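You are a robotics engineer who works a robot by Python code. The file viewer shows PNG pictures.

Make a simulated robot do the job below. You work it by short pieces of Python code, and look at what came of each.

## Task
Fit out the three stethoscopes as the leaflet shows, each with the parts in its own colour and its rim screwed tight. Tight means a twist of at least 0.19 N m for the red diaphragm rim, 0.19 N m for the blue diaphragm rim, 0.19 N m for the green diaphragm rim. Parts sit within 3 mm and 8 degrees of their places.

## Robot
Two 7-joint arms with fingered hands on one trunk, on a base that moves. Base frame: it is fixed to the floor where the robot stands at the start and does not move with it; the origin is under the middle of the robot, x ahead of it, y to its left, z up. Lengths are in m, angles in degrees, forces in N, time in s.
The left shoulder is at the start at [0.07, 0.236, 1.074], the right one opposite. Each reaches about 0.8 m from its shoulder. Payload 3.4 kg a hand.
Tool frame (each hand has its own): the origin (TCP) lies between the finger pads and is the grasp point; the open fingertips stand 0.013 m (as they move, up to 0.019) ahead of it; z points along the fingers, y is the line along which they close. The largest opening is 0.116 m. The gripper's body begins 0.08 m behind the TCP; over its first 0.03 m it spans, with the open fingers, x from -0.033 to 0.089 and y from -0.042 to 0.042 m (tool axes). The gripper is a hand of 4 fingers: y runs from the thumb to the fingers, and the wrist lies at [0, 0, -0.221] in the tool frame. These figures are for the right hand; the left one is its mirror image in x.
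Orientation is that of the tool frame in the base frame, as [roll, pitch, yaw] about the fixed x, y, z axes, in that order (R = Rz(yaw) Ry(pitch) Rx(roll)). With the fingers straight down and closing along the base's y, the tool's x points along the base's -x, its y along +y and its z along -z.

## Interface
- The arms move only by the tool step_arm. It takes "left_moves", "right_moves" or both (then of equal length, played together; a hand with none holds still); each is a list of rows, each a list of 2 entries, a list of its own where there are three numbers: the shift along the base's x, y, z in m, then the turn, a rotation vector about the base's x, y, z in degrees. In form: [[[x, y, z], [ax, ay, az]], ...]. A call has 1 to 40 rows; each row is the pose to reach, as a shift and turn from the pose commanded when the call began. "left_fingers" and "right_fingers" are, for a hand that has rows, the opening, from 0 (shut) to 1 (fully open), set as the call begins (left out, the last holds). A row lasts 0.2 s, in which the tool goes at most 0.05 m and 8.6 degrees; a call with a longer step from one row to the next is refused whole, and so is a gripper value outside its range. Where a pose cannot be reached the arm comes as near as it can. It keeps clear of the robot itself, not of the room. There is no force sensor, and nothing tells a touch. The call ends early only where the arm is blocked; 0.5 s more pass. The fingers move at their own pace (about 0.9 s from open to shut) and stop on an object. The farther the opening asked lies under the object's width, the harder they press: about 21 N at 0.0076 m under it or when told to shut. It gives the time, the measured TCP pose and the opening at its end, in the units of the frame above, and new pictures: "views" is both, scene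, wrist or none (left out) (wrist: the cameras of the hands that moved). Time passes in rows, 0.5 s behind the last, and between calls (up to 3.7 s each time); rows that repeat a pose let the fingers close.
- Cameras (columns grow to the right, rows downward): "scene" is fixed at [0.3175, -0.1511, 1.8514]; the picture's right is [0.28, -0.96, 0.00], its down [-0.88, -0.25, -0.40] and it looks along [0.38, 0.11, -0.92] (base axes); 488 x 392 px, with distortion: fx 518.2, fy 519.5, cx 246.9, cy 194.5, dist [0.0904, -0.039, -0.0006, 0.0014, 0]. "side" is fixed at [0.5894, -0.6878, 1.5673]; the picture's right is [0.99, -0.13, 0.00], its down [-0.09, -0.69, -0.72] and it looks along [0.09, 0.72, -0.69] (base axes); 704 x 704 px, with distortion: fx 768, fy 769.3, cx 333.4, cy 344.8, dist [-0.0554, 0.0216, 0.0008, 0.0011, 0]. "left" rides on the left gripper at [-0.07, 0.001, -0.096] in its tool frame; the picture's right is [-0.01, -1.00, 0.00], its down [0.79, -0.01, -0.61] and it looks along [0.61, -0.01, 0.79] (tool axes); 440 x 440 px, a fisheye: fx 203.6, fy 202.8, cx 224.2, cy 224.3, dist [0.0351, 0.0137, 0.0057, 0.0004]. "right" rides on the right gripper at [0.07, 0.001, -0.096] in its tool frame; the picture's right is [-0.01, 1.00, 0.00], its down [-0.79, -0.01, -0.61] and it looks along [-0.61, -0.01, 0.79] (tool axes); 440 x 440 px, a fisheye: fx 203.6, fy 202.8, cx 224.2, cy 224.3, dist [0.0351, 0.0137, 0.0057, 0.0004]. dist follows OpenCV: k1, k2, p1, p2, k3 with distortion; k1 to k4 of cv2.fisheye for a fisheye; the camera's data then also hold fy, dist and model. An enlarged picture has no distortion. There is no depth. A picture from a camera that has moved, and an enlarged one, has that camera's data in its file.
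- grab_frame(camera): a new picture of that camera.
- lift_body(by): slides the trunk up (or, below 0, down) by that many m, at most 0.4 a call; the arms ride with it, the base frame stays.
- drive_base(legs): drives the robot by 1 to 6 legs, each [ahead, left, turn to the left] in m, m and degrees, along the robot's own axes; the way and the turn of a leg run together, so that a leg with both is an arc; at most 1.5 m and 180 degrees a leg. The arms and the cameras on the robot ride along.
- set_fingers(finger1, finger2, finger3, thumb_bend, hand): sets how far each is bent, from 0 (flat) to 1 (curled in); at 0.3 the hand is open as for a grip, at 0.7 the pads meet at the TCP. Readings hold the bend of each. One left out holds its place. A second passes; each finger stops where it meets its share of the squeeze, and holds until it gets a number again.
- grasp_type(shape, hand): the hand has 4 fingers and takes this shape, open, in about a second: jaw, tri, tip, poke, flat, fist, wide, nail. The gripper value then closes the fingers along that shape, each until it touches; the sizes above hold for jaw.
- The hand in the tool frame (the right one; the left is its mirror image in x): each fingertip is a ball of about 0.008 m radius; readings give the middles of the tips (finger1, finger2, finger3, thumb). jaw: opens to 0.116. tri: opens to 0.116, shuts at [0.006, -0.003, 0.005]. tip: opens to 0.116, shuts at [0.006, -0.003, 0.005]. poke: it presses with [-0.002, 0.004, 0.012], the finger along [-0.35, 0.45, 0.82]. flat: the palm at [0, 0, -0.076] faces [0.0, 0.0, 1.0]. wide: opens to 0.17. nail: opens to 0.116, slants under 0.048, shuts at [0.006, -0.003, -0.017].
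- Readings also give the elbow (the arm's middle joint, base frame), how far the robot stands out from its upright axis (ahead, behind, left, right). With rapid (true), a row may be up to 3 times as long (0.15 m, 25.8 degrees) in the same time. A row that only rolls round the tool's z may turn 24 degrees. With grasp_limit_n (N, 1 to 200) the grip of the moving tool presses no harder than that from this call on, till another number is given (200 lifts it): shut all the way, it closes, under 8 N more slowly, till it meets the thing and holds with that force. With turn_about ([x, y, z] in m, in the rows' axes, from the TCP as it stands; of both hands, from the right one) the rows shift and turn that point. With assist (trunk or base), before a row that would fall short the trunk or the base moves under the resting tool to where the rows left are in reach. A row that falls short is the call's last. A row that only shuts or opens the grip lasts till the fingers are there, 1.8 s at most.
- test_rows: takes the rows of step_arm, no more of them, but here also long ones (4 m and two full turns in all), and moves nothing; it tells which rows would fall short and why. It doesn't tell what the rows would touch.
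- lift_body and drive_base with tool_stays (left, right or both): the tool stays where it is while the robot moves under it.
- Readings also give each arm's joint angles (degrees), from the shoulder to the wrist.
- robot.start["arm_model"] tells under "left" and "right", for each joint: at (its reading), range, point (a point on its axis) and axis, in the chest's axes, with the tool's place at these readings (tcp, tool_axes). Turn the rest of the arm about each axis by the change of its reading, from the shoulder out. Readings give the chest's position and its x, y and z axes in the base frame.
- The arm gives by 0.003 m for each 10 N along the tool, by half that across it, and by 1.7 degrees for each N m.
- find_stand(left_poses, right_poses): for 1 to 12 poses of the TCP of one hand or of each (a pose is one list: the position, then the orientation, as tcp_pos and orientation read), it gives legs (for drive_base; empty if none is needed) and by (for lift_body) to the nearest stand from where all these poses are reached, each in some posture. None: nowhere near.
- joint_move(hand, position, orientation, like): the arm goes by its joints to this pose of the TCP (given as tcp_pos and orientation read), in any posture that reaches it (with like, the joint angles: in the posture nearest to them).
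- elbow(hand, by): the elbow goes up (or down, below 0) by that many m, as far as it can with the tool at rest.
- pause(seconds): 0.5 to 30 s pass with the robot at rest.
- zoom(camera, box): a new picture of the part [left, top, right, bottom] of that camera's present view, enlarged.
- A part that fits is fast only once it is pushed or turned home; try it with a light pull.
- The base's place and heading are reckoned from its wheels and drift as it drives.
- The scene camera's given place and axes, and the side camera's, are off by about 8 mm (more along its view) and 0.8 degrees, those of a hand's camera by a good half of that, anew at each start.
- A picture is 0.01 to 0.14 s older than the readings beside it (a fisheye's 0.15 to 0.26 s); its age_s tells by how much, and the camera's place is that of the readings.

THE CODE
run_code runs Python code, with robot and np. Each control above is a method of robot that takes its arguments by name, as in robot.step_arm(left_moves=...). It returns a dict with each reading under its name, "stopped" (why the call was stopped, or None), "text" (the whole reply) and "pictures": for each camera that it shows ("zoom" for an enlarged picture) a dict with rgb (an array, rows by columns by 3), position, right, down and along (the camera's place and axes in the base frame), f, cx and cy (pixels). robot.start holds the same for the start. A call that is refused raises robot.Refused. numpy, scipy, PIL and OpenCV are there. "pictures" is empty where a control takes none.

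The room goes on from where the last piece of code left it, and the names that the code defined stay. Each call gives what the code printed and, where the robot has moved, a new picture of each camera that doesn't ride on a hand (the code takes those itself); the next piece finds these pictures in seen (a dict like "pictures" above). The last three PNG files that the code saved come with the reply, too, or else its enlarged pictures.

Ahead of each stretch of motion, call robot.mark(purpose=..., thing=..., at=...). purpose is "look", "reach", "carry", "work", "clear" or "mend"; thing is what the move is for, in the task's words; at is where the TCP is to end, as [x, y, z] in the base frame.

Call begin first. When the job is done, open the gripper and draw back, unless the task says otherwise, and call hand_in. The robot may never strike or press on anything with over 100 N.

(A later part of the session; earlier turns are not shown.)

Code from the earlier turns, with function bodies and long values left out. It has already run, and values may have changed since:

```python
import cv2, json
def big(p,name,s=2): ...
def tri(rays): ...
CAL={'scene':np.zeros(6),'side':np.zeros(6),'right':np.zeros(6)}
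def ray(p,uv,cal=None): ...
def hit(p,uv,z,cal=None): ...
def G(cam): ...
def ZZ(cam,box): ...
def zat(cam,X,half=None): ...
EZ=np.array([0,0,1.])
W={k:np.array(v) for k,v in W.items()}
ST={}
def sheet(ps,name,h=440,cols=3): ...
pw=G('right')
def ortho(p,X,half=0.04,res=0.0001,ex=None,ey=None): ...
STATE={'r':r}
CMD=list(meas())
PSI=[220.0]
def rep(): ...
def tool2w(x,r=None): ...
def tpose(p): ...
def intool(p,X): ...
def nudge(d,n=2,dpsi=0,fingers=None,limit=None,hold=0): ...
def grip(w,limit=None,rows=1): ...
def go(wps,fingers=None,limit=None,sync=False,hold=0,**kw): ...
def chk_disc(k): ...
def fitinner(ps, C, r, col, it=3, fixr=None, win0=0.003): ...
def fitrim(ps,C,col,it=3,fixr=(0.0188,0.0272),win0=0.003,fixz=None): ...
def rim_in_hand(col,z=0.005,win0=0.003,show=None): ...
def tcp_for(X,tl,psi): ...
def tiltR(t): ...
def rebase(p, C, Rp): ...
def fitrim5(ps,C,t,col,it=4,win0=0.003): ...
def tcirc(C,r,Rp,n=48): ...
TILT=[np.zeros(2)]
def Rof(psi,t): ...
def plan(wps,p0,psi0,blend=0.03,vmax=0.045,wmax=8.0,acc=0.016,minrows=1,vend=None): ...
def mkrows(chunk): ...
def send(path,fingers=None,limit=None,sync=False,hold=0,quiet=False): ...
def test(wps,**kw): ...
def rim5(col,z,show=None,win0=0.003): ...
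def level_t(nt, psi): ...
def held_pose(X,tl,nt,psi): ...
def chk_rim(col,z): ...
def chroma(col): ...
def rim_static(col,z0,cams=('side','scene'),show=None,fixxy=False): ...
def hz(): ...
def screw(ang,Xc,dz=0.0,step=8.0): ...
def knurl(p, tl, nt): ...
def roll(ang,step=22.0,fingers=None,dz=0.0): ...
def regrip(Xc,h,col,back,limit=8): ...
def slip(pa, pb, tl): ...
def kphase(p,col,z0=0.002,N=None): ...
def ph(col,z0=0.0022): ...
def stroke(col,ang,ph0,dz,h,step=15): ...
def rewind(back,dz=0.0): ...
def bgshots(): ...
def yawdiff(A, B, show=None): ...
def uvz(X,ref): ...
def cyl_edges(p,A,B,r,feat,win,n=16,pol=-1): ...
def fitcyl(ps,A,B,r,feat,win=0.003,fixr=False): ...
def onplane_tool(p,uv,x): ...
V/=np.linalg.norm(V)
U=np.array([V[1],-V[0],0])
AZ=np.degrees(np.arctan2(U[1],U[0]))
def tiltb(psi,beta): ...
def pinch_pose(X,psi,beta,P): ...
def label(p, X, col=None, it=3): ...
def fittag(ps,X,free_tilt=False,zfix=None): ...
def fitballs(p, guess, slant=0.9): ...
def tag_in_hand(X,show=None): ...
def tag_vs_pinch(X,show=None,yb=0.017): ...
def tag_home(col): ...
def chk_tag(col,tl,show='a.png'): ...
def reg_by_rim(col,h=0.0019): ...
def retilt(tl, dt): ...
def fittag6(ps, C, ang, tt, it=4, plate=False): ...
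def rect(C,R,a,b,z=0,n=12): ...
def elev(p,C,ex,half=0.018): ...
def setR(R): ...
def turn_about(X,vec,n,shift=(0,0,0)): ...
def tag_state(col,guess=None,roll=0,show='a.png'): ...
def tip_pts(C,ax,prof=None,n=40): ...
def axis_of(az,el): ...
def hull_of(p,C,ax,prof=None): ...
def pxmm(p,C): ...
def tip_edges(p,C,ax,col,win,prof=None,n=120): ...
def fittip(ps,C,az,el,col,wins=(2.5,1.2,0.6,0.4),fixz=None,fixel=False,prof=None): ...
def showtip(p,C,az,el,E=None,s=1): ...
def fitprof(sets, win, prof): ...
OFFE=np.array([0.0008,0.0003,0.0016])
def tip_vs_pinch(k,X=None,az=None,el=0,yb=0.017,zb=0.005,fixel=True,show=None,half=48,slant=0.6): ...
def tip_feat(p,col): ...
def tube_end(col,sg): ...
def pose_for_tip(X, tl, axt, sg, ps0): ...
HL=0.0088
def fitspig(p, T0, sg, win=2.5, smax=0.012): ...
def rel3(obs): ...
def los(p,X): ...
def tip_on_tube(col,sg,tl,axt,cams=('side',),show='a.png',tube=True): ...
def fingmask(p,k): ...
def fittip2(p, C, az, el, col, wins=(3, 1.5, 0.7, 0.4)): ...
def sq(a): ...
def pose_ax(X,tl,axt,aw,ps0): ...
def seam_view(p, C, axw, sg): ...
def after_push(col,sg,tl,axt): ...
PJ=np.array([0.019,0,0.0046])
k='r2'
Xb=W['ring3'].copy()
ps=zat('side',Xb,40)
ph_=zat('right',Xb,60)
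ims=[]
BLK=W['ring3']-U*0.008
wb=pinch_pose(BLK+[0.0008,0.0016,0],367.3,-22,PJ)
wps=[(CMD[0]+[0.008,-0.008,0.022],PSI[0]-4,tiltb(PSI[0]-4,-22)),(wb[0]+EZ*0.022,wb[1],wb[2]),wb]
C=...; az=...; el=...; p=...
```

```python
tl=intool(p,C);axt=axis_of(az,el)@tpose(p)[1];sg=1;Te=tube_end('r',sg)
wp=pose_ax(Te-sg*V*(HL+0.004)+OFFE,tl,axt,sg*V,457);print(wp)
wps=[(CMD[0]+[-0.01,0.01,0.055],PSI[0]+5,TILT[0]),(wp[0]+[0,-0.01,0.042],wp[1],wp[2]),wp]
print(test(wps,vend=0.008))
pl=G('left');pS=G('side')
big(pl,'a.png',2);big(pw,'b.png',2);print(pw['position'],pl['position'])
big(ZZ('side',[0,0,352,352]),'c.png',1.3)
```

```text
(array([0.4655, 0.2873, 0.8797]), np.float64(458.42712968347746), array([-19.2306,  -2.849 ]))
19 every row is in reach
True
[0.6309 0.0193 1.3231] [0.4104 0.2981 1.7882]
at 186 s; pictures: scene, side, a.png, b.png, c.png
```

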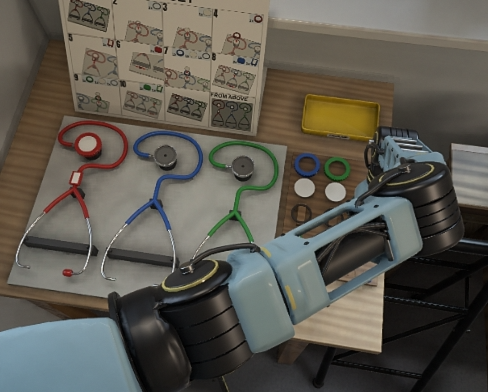

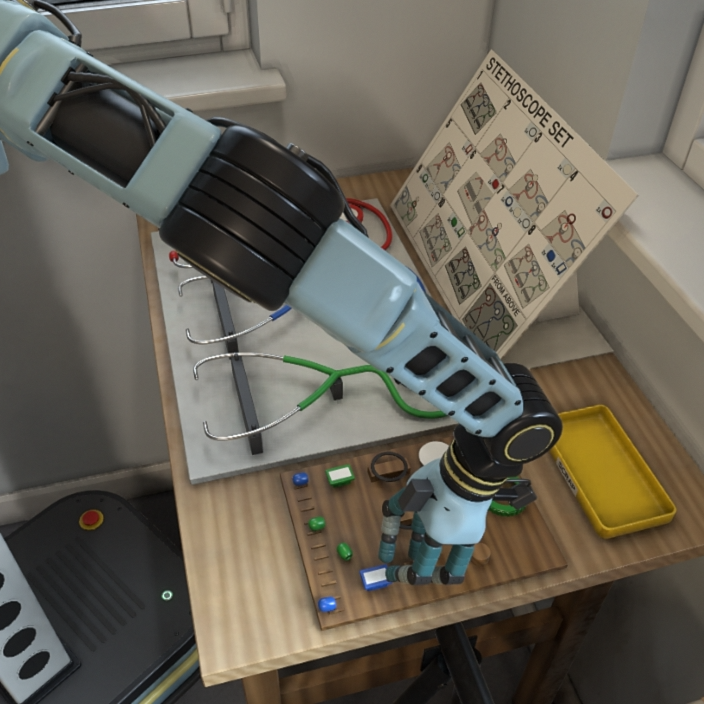

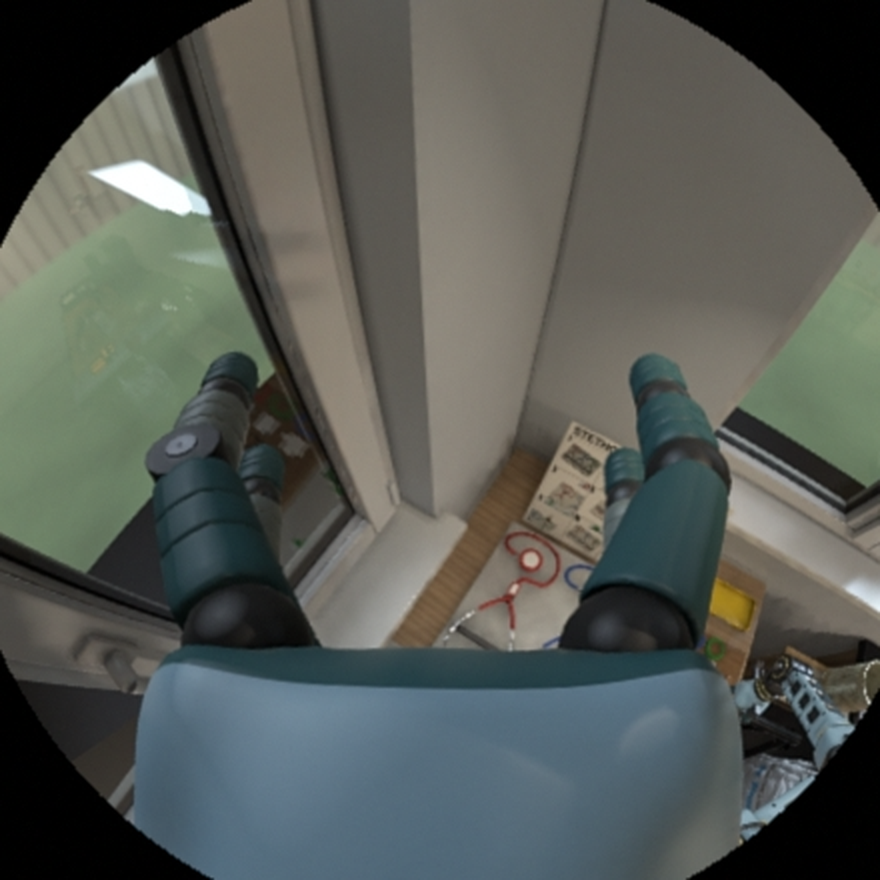

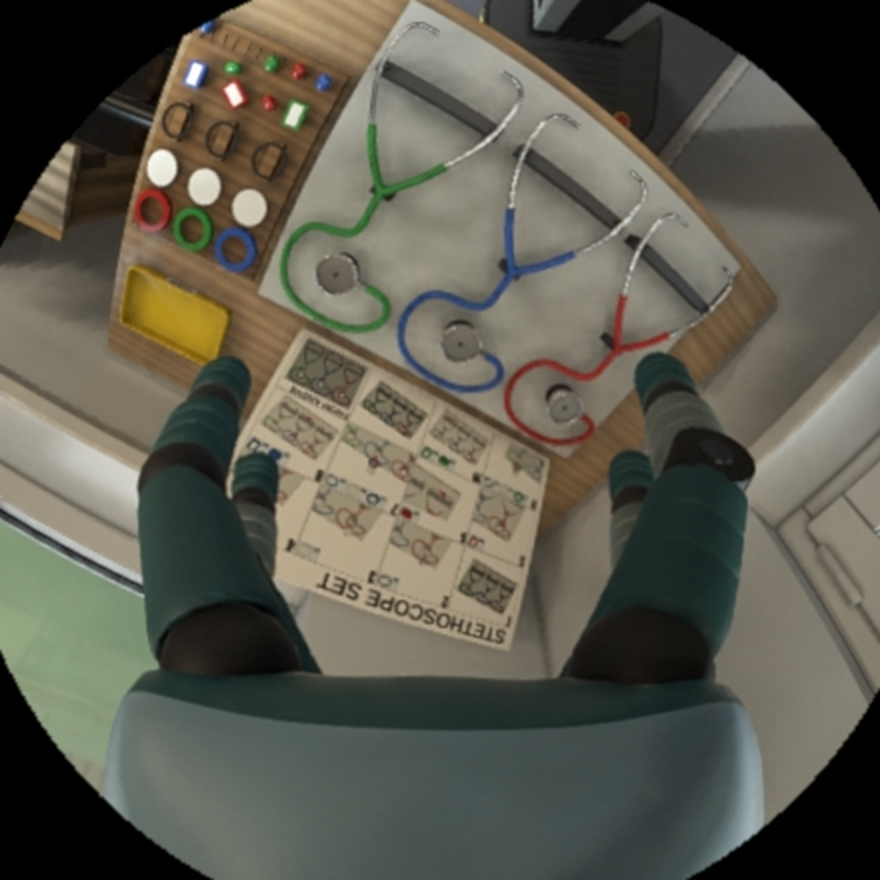

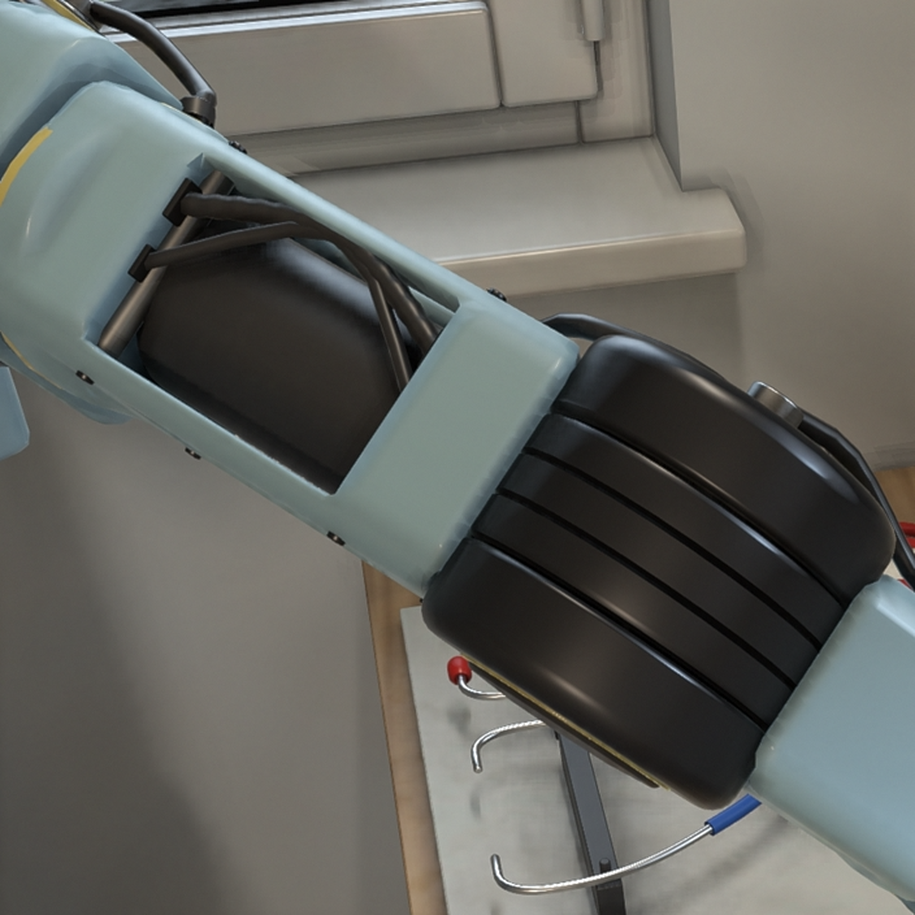

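```python
CAL.setdefault('left',np.zeros(6))
pz=ZZ('side',[0,0,352,352])
Xs,er=tri([ray(pz,np.array([[744/1.3,232/1.3]])),ray(pl,np.array([[467/2,526/2]]))]);print(Xs,er,uvz(Xs,Te))
print('lower front edge',uvz(Xs,Te), hit(pz,np.array([[680/1.3,192/1.3]]),Xs[2]), uvz(hit(pz,np.array([[680/1.3,192/1.3]]),Xs[2])[0],Te))
R_=Rof(wp[1],wp[2])
for nm,pt in (('camera',[0.07,0,-0.096]),('cam corner',[0.089,0,-0.11]),('wrist',[0,0,-0.221]),('body',[0.045,0,-0.15])):
    print(nm,uvz(wp[0]+V*0.0+R_@pt,Te).round(0))
```

```text
[0.666  0.4593 1.026 ] [0.0028, 0.0028] [221.6381 114.3462 158.0816]
lower front edge [221.6381 114.3462 158.0816] [[0.6278 0.5192 1.026 ]] [191.3221 178.5914 158.0816]
camera [-1. 67. 79.]
cam corner [-2. 90. 86.]
wrist [ -1.  43. 220.]
body [ -1.  62. 138.]
at 186 s; pictures: 675_zoom.png
```

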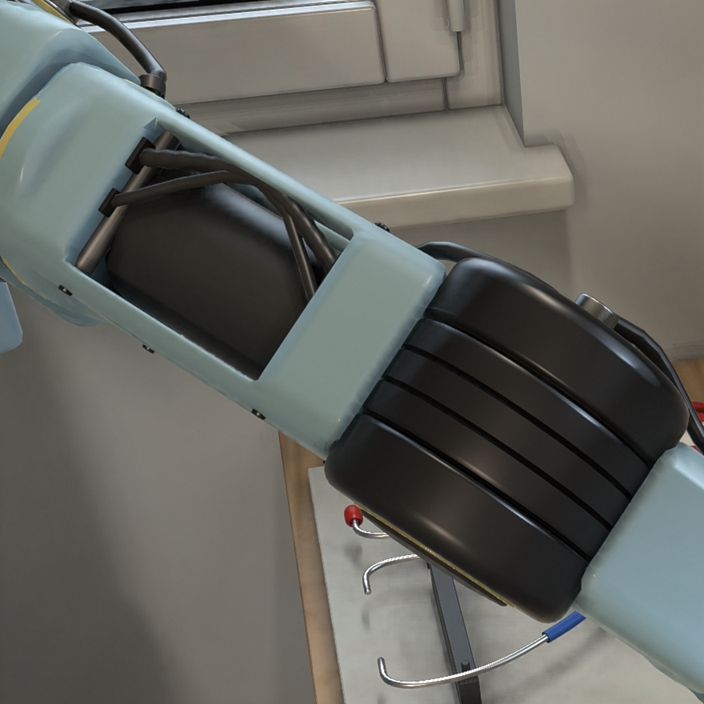

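```python
robot.mark(purpose="carry",thing="second red ear tip",at=[float(v) for v in wp[0]])
go(wps,vend=0.008)
x,tl,axt,C,p=tip_on_tube('r',1,tl,axt,cams=('side','scene'))
print(np.array(STATE['r']['right_fingertips'])*1000)
```

```text
t 191.1 tcp [0.4643 0.2852 0.878 ] err mm [-1.2 -2.1 -1.7] rot [ 0.09 -0.37 -0.19] w 0.0098 q [  55.   -1.  -90.   69. -118.   97.  -75.] elb [0.55 0.08 1.17]
tip in tool [20.57  0.21  5.14] axis(tool) [ -0.2 -18.2] world yaw 1.3 el -0.9 res 0.037 | tip-tube end (nominal) [ -0.28 -12.85  -0.71]
   right tube [ 0.77  1.37 -1.12] score 0.81 tube-socket [ 1.24  5.43 -0.27]
   side tip-tube end (nominal) [ -0.2  -12.8   -0.63] res 0.039 n 60
   side tube [0.29 1.49 2.19] score 0.56 tube-socket [0.68 5.49 2.96]
   scene tip-tube end (nominal) [ -0.11 -13.31  -0.87] res 0.038 n 76
   scene tube [0.13 1.41 0.67] score 0.63 tube-socket [0.43 5.92 1.68]
tube - socket (u,v,z) [0.81 6.6  1.55] [0.48, 0.55, 0.64]
[[ 19.   12.5   4.7]
 [-18.8  11.2   3.8]
 [-19.1 -11.6   4.6]
 [ 19.4 -12.9   5.3]]
at 191 s; pictures: scene, side
```

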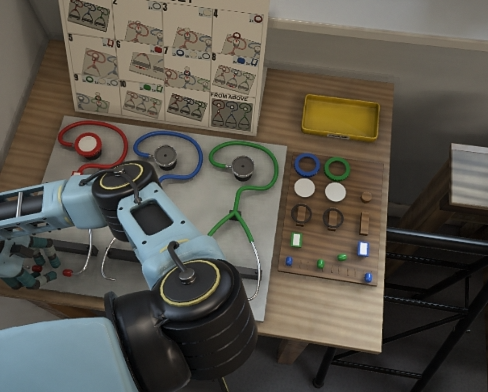

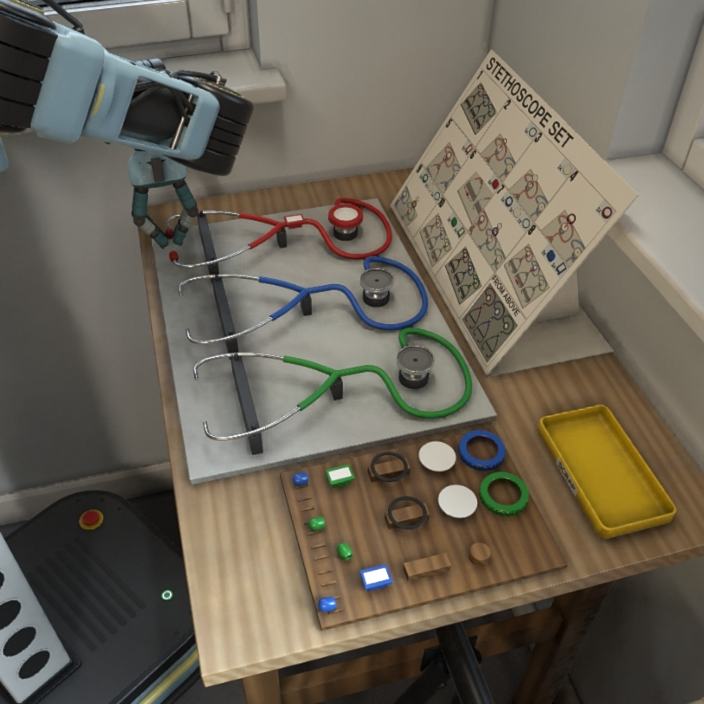

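```python
x,tl,axt,C,p=tip_on_tube('r',1,tl,axt,cams=('side','scene'),show='d.png')
```

```text
tip in tool [20.61  0.22  5.06] axis(tool) [ -0.5 -18.4] world yaw 1.6 el -0.8 res 0.036 | tip-tube end (nominal) [ -0.26 -12.78  -0.65]
   right tube [ 0.75  1.35 -1.1 ] score 0.82 tube-socket [ 1.26  5.34 -0.34]
   side tip-tube end (nominal) [ -0.21 -12.78  -0.64] res 0.039 n 60
   side tube [0.28 1.48 2.17] score 0.57 tube-socket [0.73 5.46 2.92]
   scene tip-tube end (nominal) [ -0.1  -13.32  -0.85] res 0.037 n 77
   scene tube [0.13 1.41 0.67] score 0.63 tube-socket [0.47 5.93 1.63]
tube - socket (u,v,z) [0.84 6.57 1.54] [0.46, 0.52, 0.63]
at 191 s; pictures: none, as the robot has not moved
```

```python
_sheet=sheet
def sheet(ps,name,h=440,cols=3):
    _sheet([sq(q['rgb'] if isinstance(q,dict) else q) for q in ps],name,min(h if len(ps)!=3 else 660,1990//min(cols,len(ps))),cols)
x,tl,axt,C,p=tip_on_tube('r',1,tl,axt,cams=('side','scene'),show='d.png')
```

```text
tip in tool [20.48  0.19  5.34] axis(tool) [ -0.3 -17.7] world yaw 1.3 el -1.5 res 0.021 | tip-tube end (nominal) [ -0.29 -13.    -0.86]
   right tube [ 0.75  1.35 -1.1 ] score 0.83 tube-socket [ 1.24  5.55 -0.01]
   side tip-tube end (nominal) [ -0.2  -12.82  -0.6 ] res 0.055 n 60
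   side tube [0.27 1.49 2.19] score 0.57 tube-socket [0.68 5.52 3.02]
   scene tip-tube end (nominal) [ -0.09 -13.28  -0.95] res 0.039 n 77
   scene tube [0.13 1.39 0.66] score 0.64 tube-socket [0.42 5.88 1.84]
tube - socket (u,v,z) [0.81 6.59 1.65] [0.49, 0.55, 0.64]
at 191 s; pictures: d.png
```

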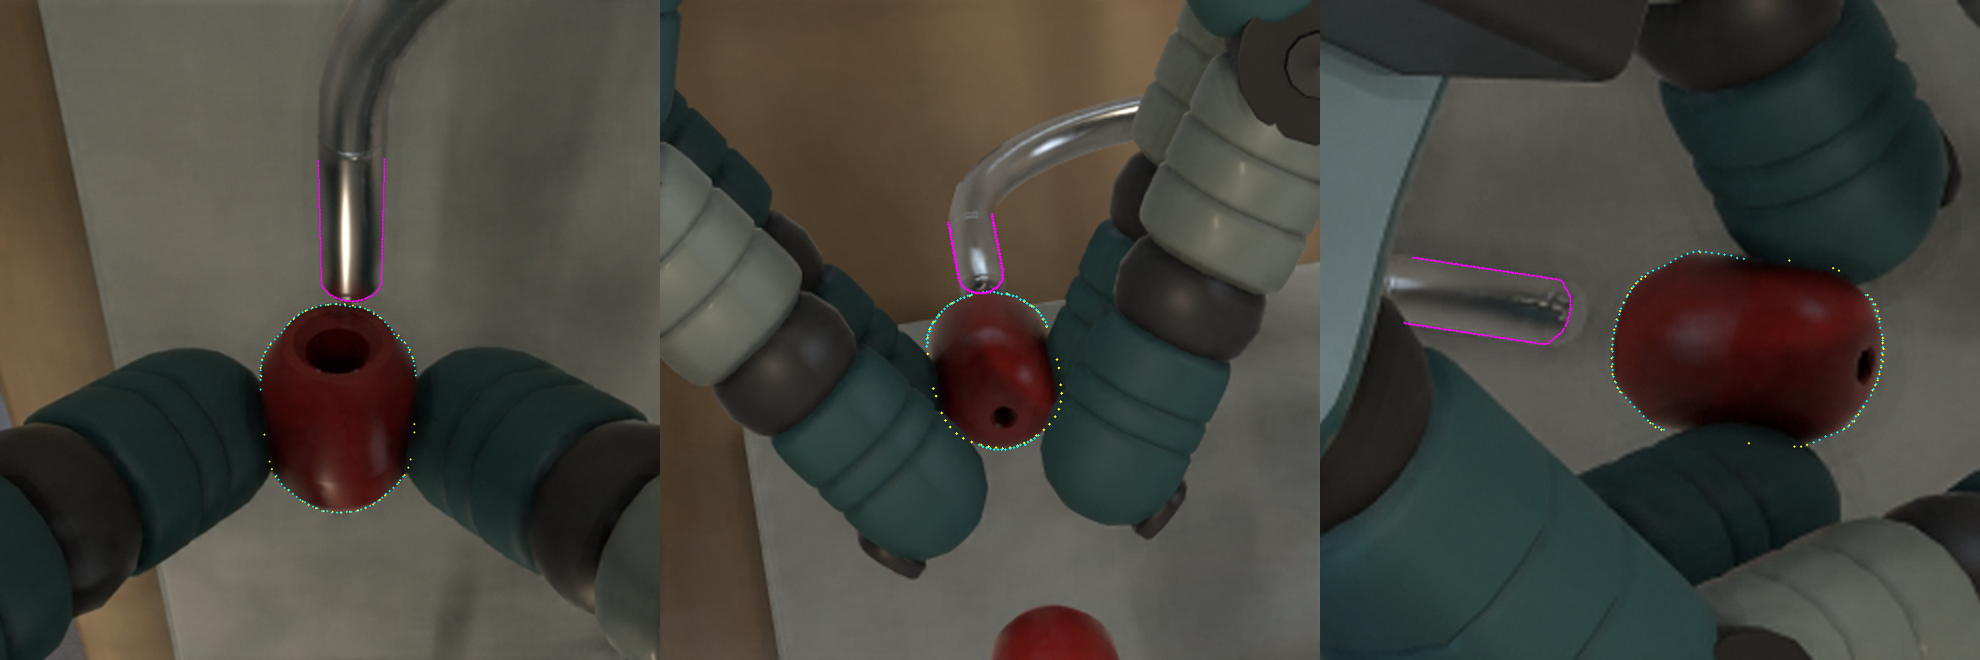

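```python
def engage(sg,corr,gap,depth=0.003):
    p0=CMD[0].copy();L_=gap+depth
    return send([(p0+corr*0.8+sg*V*gap*0.25,PSI[0]),(p0+corr+sg*V*gap*0.7,PSI[0]),(p0+corr+sg*V*(gap+depth*0.4),PSI[0]),(p0+corr+sg*V*L_,PSI[0])])
robot.mark(purpose="work",thing="second red ear tip",at=[float(v) for v in CMD[0]+V*0.008])
engage(1,U*0.0008+EZ*0.001,0.0048)
tl,axt,C,p=after_push('r',1,tl,axt)
```

```text
t 192.1 tcp [0.4652 0.293  0.8786] err mm [-0.1 -2.1 -2.1] rot [-0.2  -0.41  0.01] w 0.0098 q [  56.   -2.  -90.   66. -118.   97.  -76.] elb [0.54 0.08 1.17]
tip in tool [20.6   0.21  5.08] axis(tool) [ -0.3 -18.4] world yaw 1.2 el -0.8 res 0.041 | tip-tube end (nominal) [ 0.31 -6.83 -1.06]
tip - pinch [ 0.2022  1.1459 -1.5537] [[19.0, 12.5, 4.7], [-18.8, 11.2, 3.8], [-19.1, -11.6, 4.6], [18.7, -14.1, 4.8]]
at 192 s; pictures: scene, side, a.png
```

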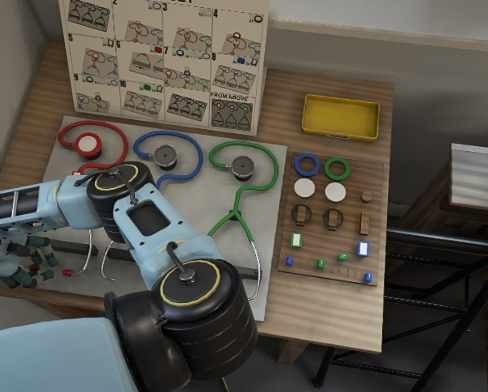

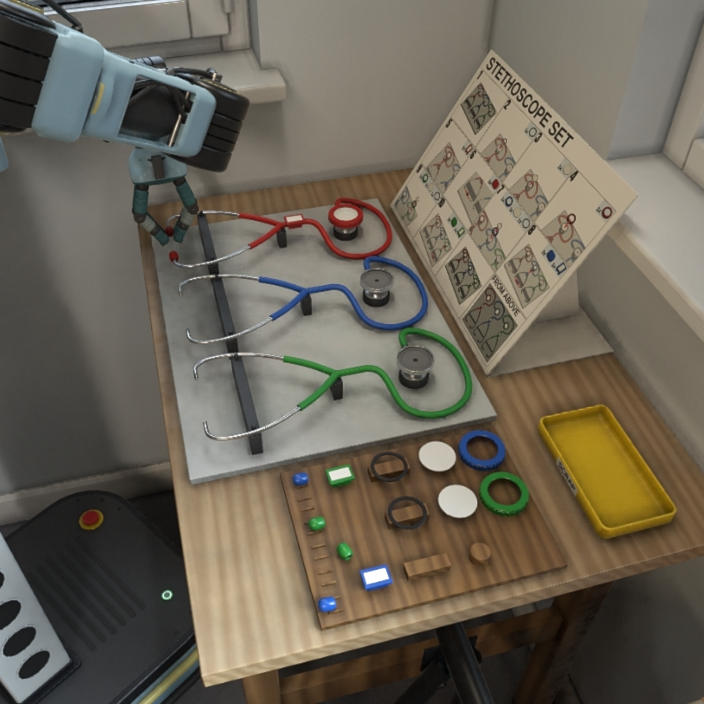

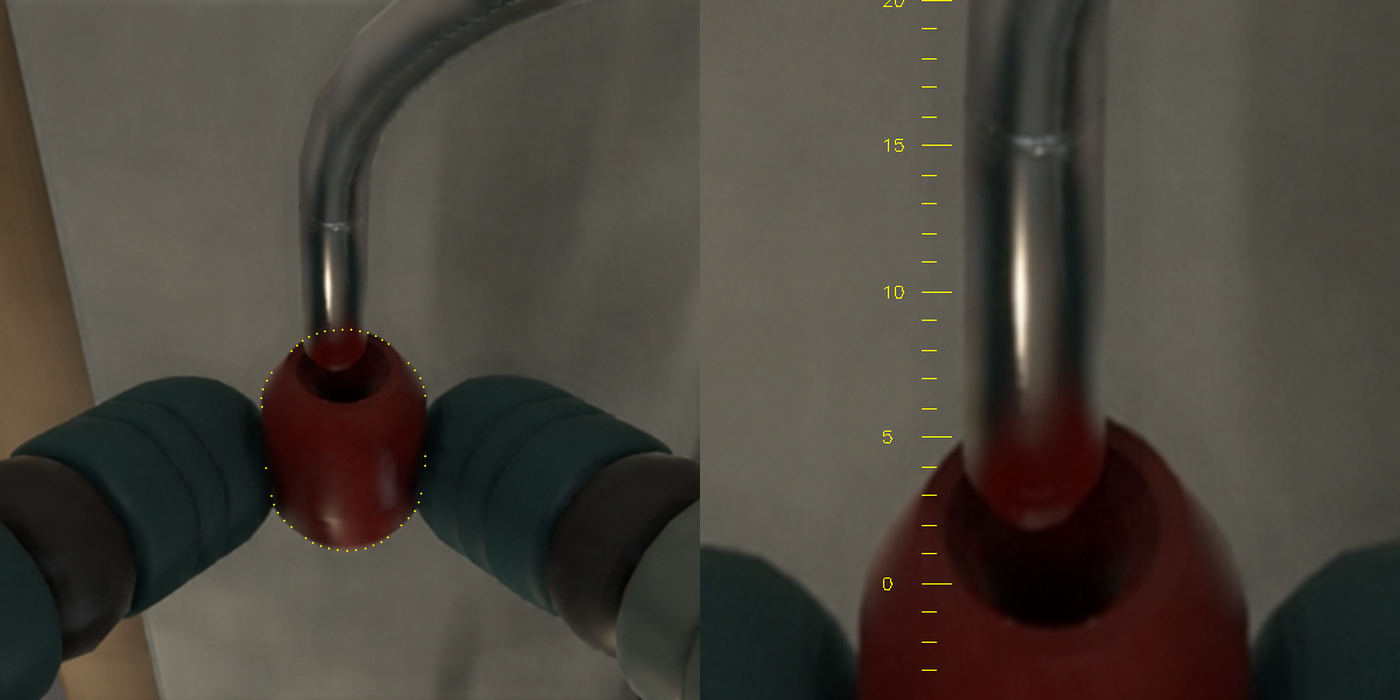

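```python
x,tl,axt,C,p=tip_on_tube('r',1,tl,axt,cams=('side','scene'),show='d.png')
```

```text
tip in tool [20.68  0.23  4.97] axis(tool) [ -0.3 -18.3] world yaw 1.2 el -0.9 res 0.037 | tip-tube end (nominal) [ 0.32 -6.72 -0.98]
   right tube [ 0.23  0.41 -0.38] score 0.63 tube-socket [ 0.09 -1.67  0.74]
   side tip-tube end (nominal) [ 0.61 -6.59 -0.8 ] res 0.053 n 58
   side tube [0.28 1.06 1.56] score 0.41 tube-socket [-0.15 -1.14  2.5 ]
   scene tip-tube end (nominal) [ 0.96 -7.43 -1.17] res 0.072 n 76
   scene tube [0.05 2.48 1.14] score 0.44 tube-socket [-0.73  1.12  2.46]
tube - socket (u,v,z) [-0.26  0.38  2.27] [0.59, 0.68, 0.89]
at 192 s; pictures: d.png
```

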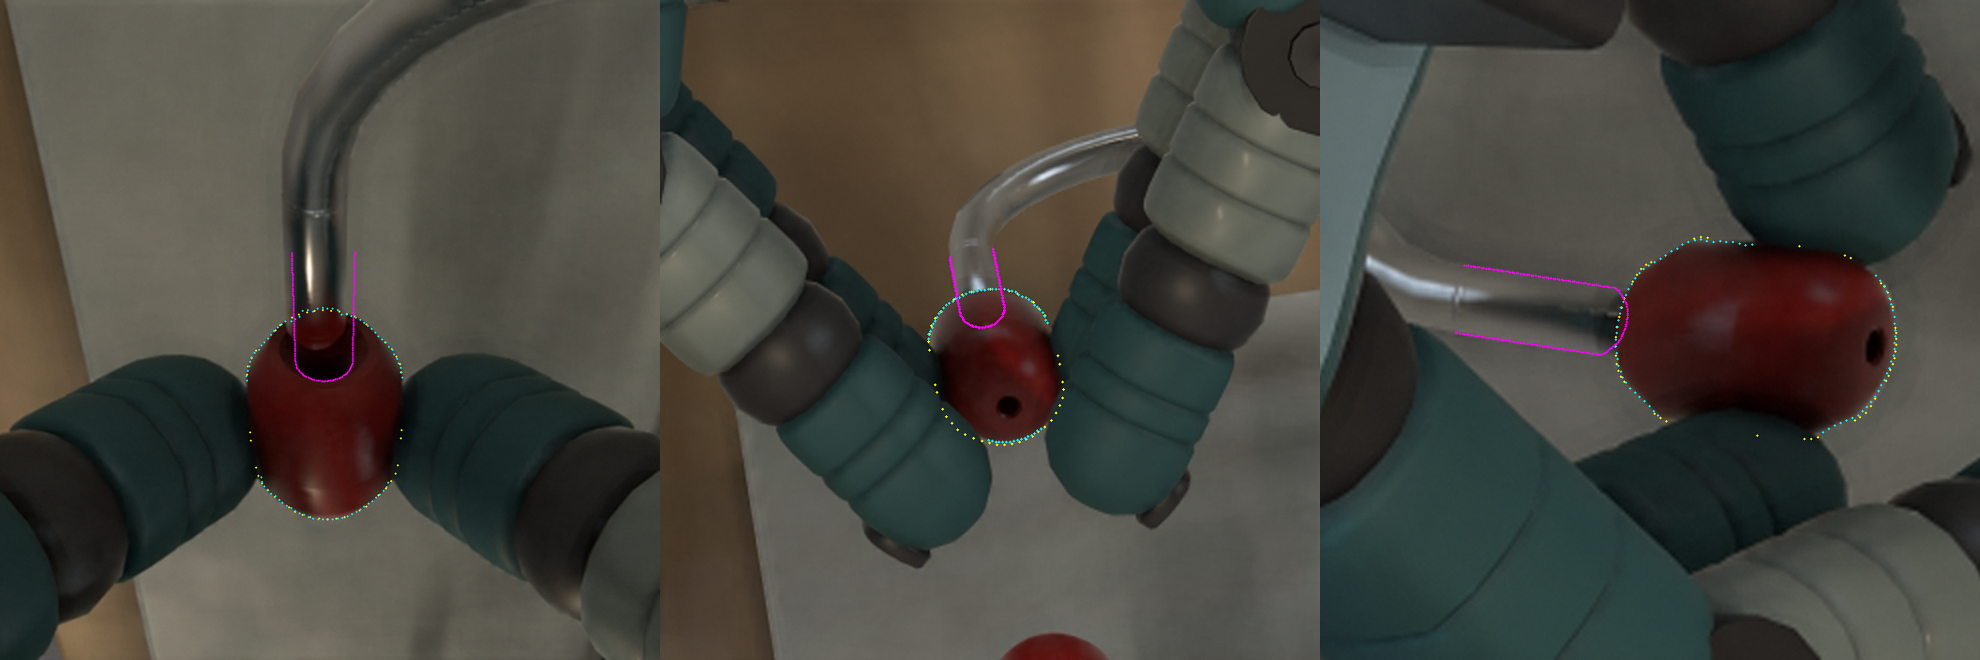

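```python
def seams(col,sg,tl,axt,cams=('side','scene'),name='d.png'):
    x,tl,axt,C,p=tip_on_tube(col,sg,tl,axt,cams=(),tube=False,show=None);ax=tpose(p)[1]@axt;az=np.degrees(np.arctan2(ax[1],ax[0]));el=np.degrees(np.arcsin(ax[2]))
    ims=[seam_view(p,C,ax,sg)];L=[los(p,C+ax*0.02)]
    for cam in cams:
        q=zat(cam,C+sg*V*0.012,{'side':20,'scene':15}[cam]);Cq,_,_,e,E=fittip2(q,C,az,el,col);ims.append(seam_view(q,Cq,ax,sg));L.append(los(q,C));print('  ',cam,uvz(Cq,tube_end(col,sg)).round(2),'res %.3f n %d'%(e,len(E)))
    for d_,c in zip(L,('right',)+tuple(cams)): print(c,'seen along = along %+.2f*dz ; seen u = u %+.2f*dz'%(-sg*(d_@V)/d_[2],-(d_@U)/d_[2]))
    for im in ims:
        for j in range(-4,5): cv2.line(im,(int(299.5+j*25),0),(int(299.5+j*25),24 if j==0 else 10),(255,255,0),1)
    sheet(ims,name,660,len(ims));return tl,axt,C,p
tl,axt,C,p=seams('r',1,tl,axt)
```

```text
tip in tool [20.73  0.21  4.83] axis(tool) [  0.1 -18.7] world yaw 0.8 el -0.5 res 0.039 | tip-tube end (nominal) [ 0.3  -6.62 -0.87]
   side [ 0.62 -6.59 -0.81] res 0.052 n 57
   scene [ 0.95 -7.51 -1.13] res 0.072 n 77
right seen along = along -0.75*dz ; seen u = u -0.01*dz
side seen along = along +1.45*dz ; seen u = u +0.01*dz
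scene seen along = along +0.45*dz ; seen u = u +0.20*dz
at 192 s; pictures: d.png
```

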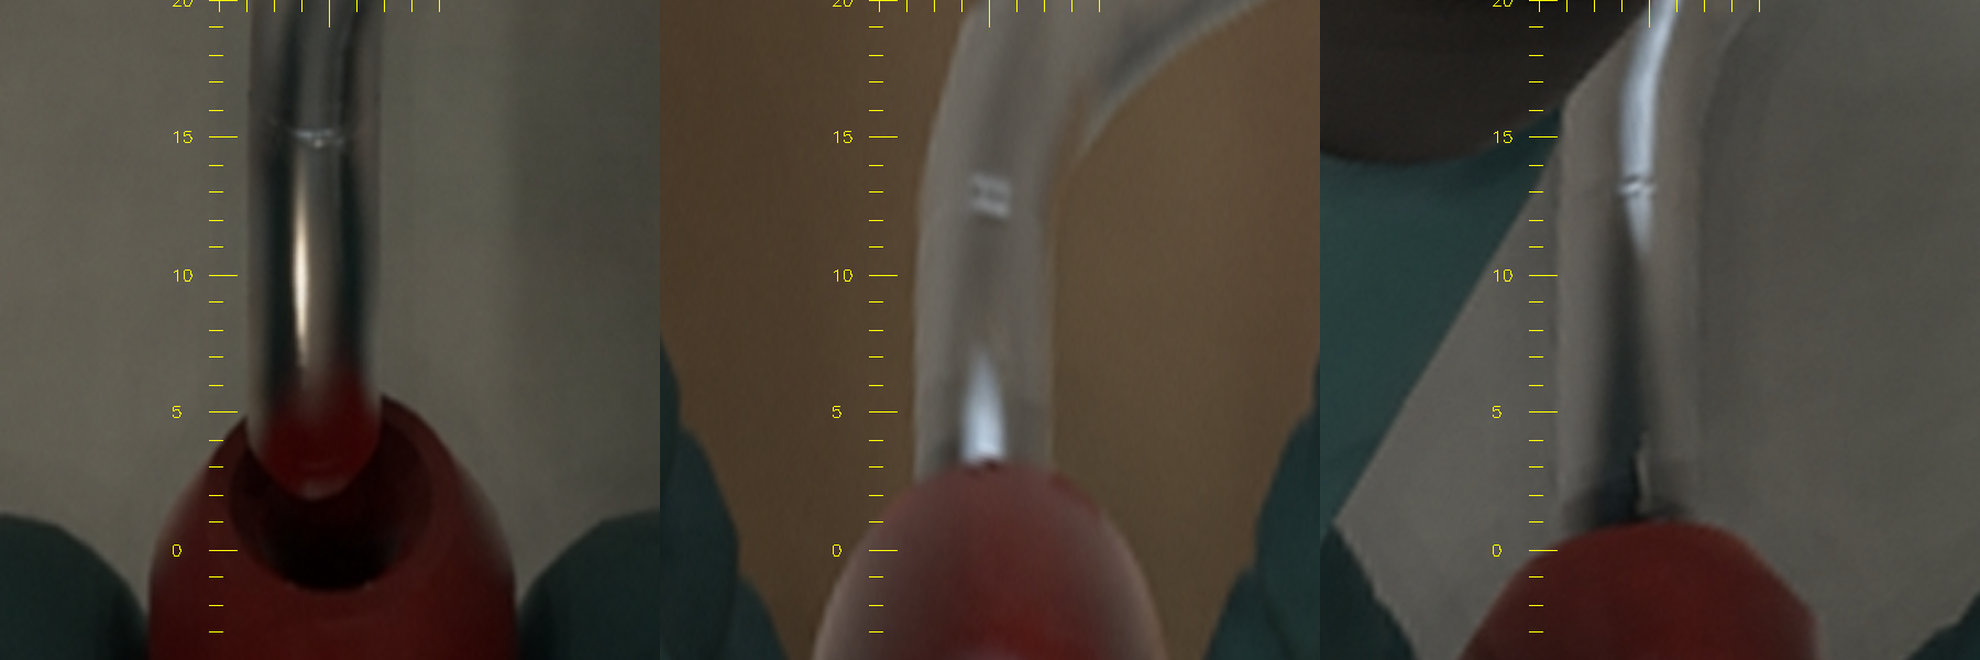

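```python
nudge(V*0.0038-EZ*0.0007-U*0.0003,3)
tl,axt,C,p=seams('r',1,tl,axt)
```

```text
t 193.3 tcp [0.4638 0.2965 0.8778] err mm [-0.7 -2.4 -2.2] rot [-0.1  -0.4  -0.09] w 0.0099 q [  56.   -3.  -90.   65. -118.   97.  -77.] elb [0.54 0.09 1.17]
tip in tool [14.03 -0.17 12.43] axis(tool) [-4.  45.3] world yaw 12.6 el -71.5 res 0.066 | tip-tube end (nominal) [  0.51 -12.34  -6.3 ]
   side [  2.85 -11.53  -5.13] res 0.128 n 48
   scene [ -1.29 -11.46  -6.28] res 0.126 n 69
right seen along = along -0.80*dz ; seen u = u -0.02*dz
side seen along = along +1.43*dz ; seen u = u +0.01*dz
scene seen along = along +0.44*dz ; seen u = u +0.20*dz
at 193 s; pictures: scene, side, d.png
```

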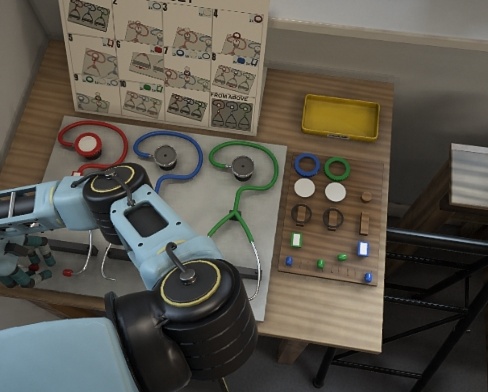

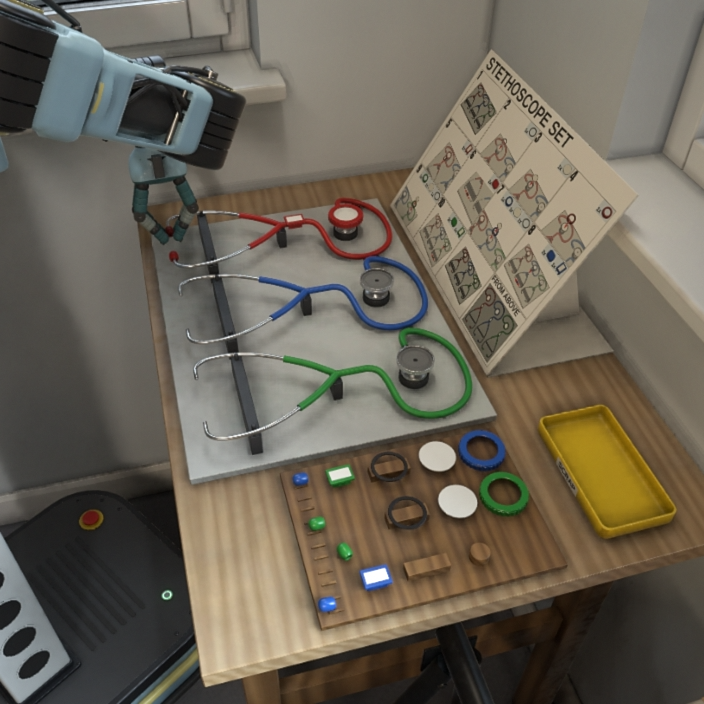

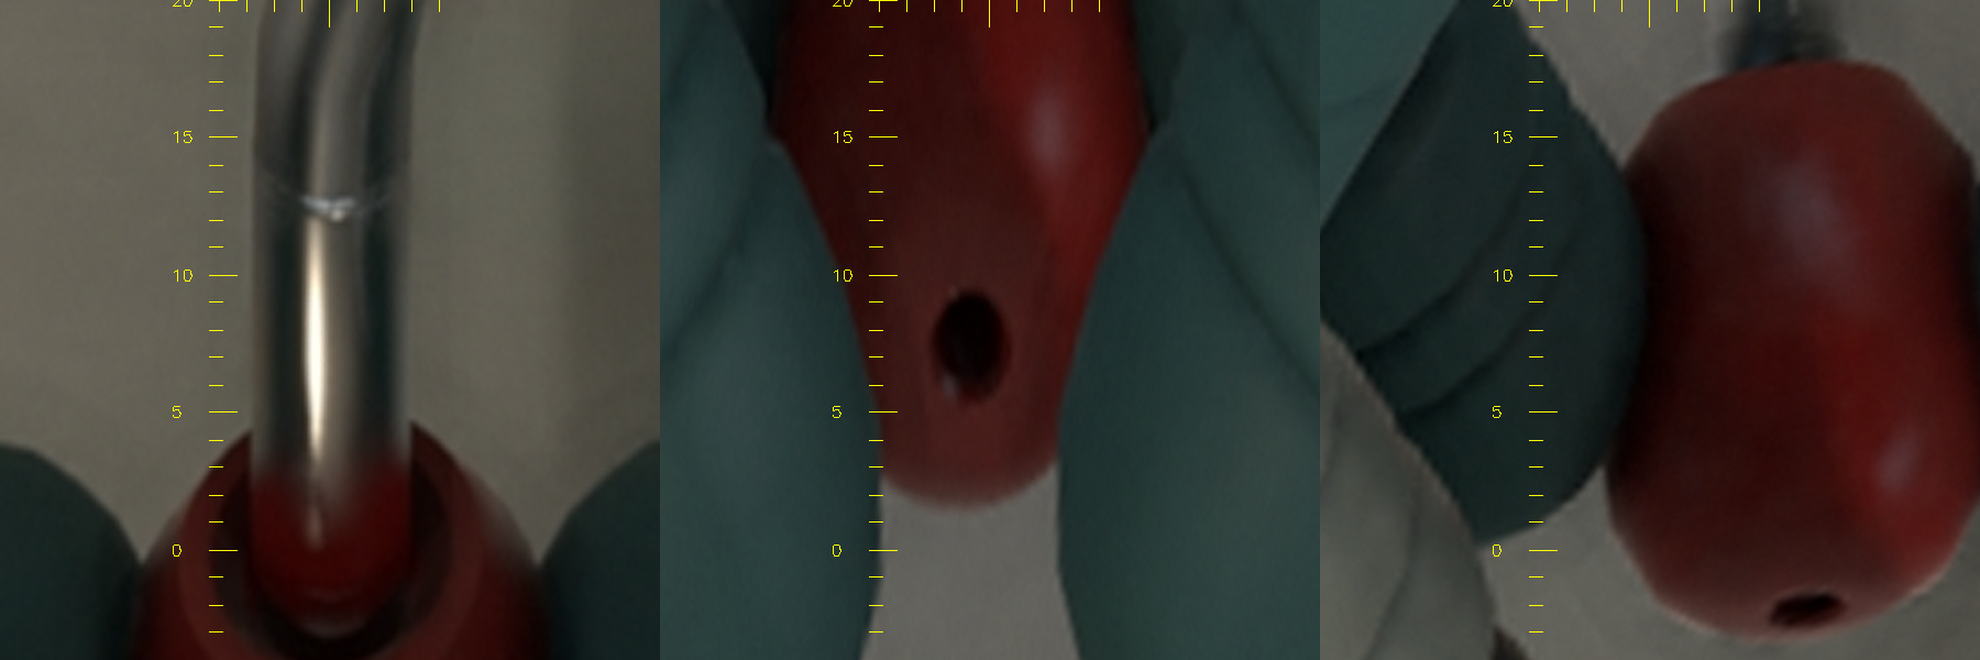

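```python
X0=Te-V*0.008
p=zat('right',X0+V*0.006,40);ps=zat('side',X0,18);sc=zat('scene',X0,14)
C,az,el,e,E=fittip([ps,sc],X0-EZ*0.001,AZ+90,5,'r',wins=(2,1,0.5,0.4));print(uvz(C,Te).round(2),az-AZ-90,el,e)
C2,az2,el2,e,E2=fittip([p],C+V*0.001,az,el,'r',wins=(1.5,1,0.5,0.4));print(uvz(C2,Te).round(2),az2-AZ-90,el2,e,intool(p,C2)*1000)
sheet([showtip(p,C2,az2,el2,E2[0],2),showtip(ps,C,az,el,E[0]),showtip(sc,C,az,el,E[1],2)],'d.png',660,3)
```

```text
[ 0.83 -7.07 -0.54] 4.495673508905483 2.0612914487199525 0.0618201821682634
[ 0.39 -8.97 -2.3 ] 5.362306411761523 6.039912522634325 0.06026870770108157 [15.8765 -0.2203  7.5391]
at 193 s; pictures: d.png
```

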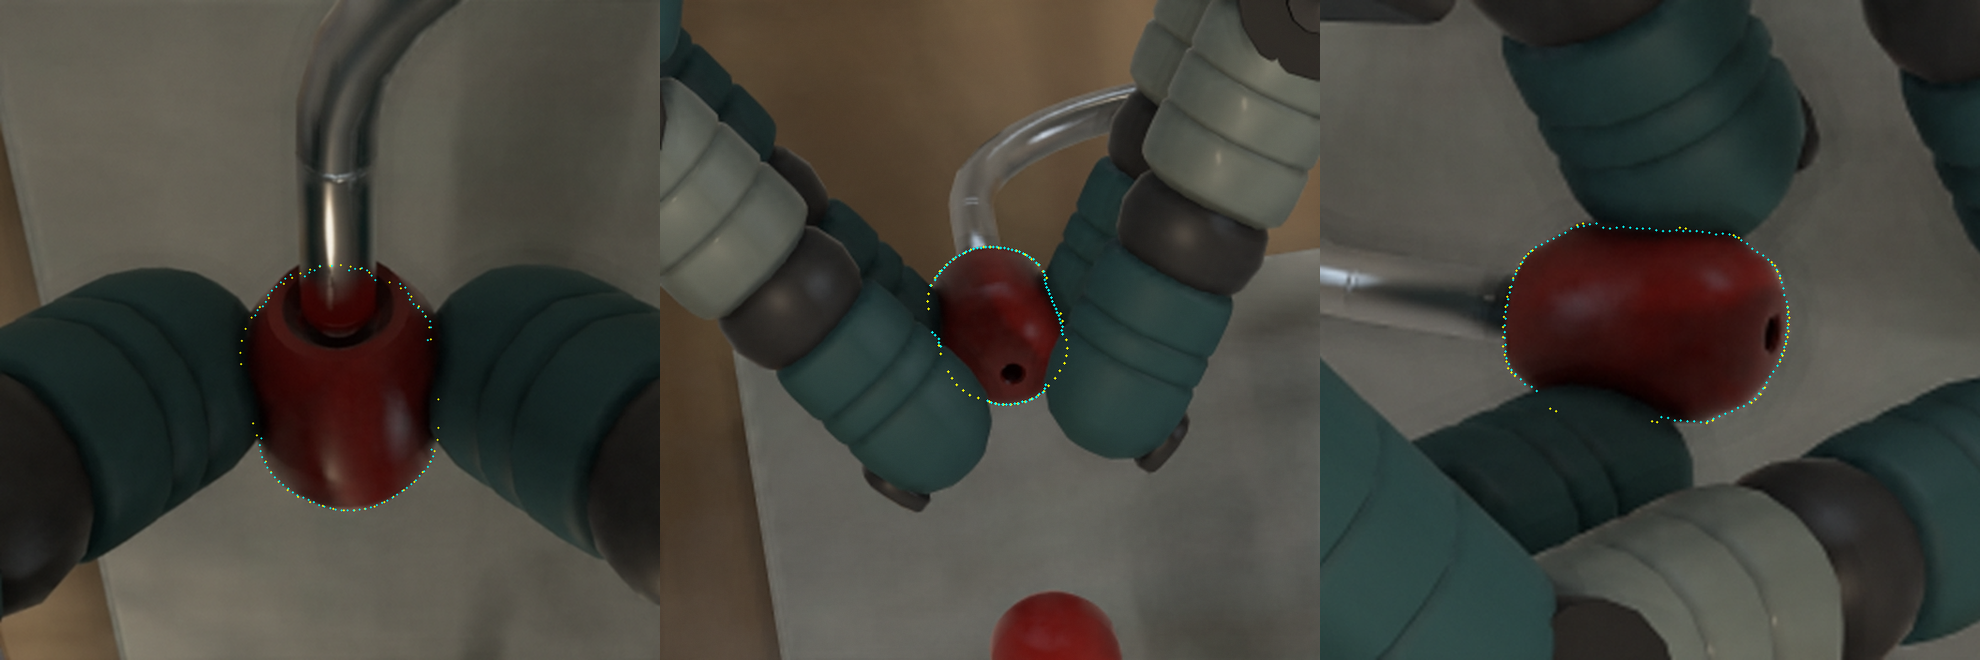

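```python
p0=CMD[0].copy()
send([(p0,PSI[0]),(p0+V*0.002-U*0.0003,PSI[0]),(p0+V*0.004-U*0.0004,PSI[0])],limit=8)
def static_tip(col,sg,X0,el0=0,cams=('side','scene'),name='d.png'):
    Te=tube_end(col,sg);p=zat('right',X0+sg*V*0.006,40);qs=[zat(c,X0,{'side':18,'scene':14}[c]) for c in cams]
    C,az,el,e,E=fittip(qs,X0,AZ+90*sg,el0,col,wins=(2,1,0.5,0.4));print('static: tip',uvz(C,Te).round(2),'yaw %.1f el %.1f res %.3f'%(az-AZ-90*sg,el,e),'depth %.1f'%(sg*(C-Te)@V*1000+8.8))
    print('pinch by reading',uvz(tool2w(PJ)[0],Te).round(1),np.round(np.array(STATE['r']['right_fingertips'])*1000,1).tolist())
    sheet([p]+[showtip(q,C,az,el,E[i],1 if q['cam']=='side' else 2) for i,q in enumerate(qs)],name,660,3);return C,az,el
C,az,el=static_tip('r',1,Te-V*0.0058)
```

```text
t 194.6 tcp [0.464  0.3005 0.8775] err mm [ 0.4 -2.3 -2.5] rot [-0.1  -0.4  -0.09] w 0.0096 q [  56.   -4.  -90.   63. -118.   96.  -77.] elb [0.53 0.09 1.16]
static: tip [ 0.47 -5.84 -1.74] yaw 3.0 el 10.0 res 0.067 depth 3.0
pinch by reading [ 0.7 -1.  -1.1] [[19.0, 12.5, 4.7], [-18.1, 10.0, 3.6], [-19.1, -11.6, 4.6], [17.6, -12.7, 5.6]]
at 195 s; pictures: scene, side, d.png
```

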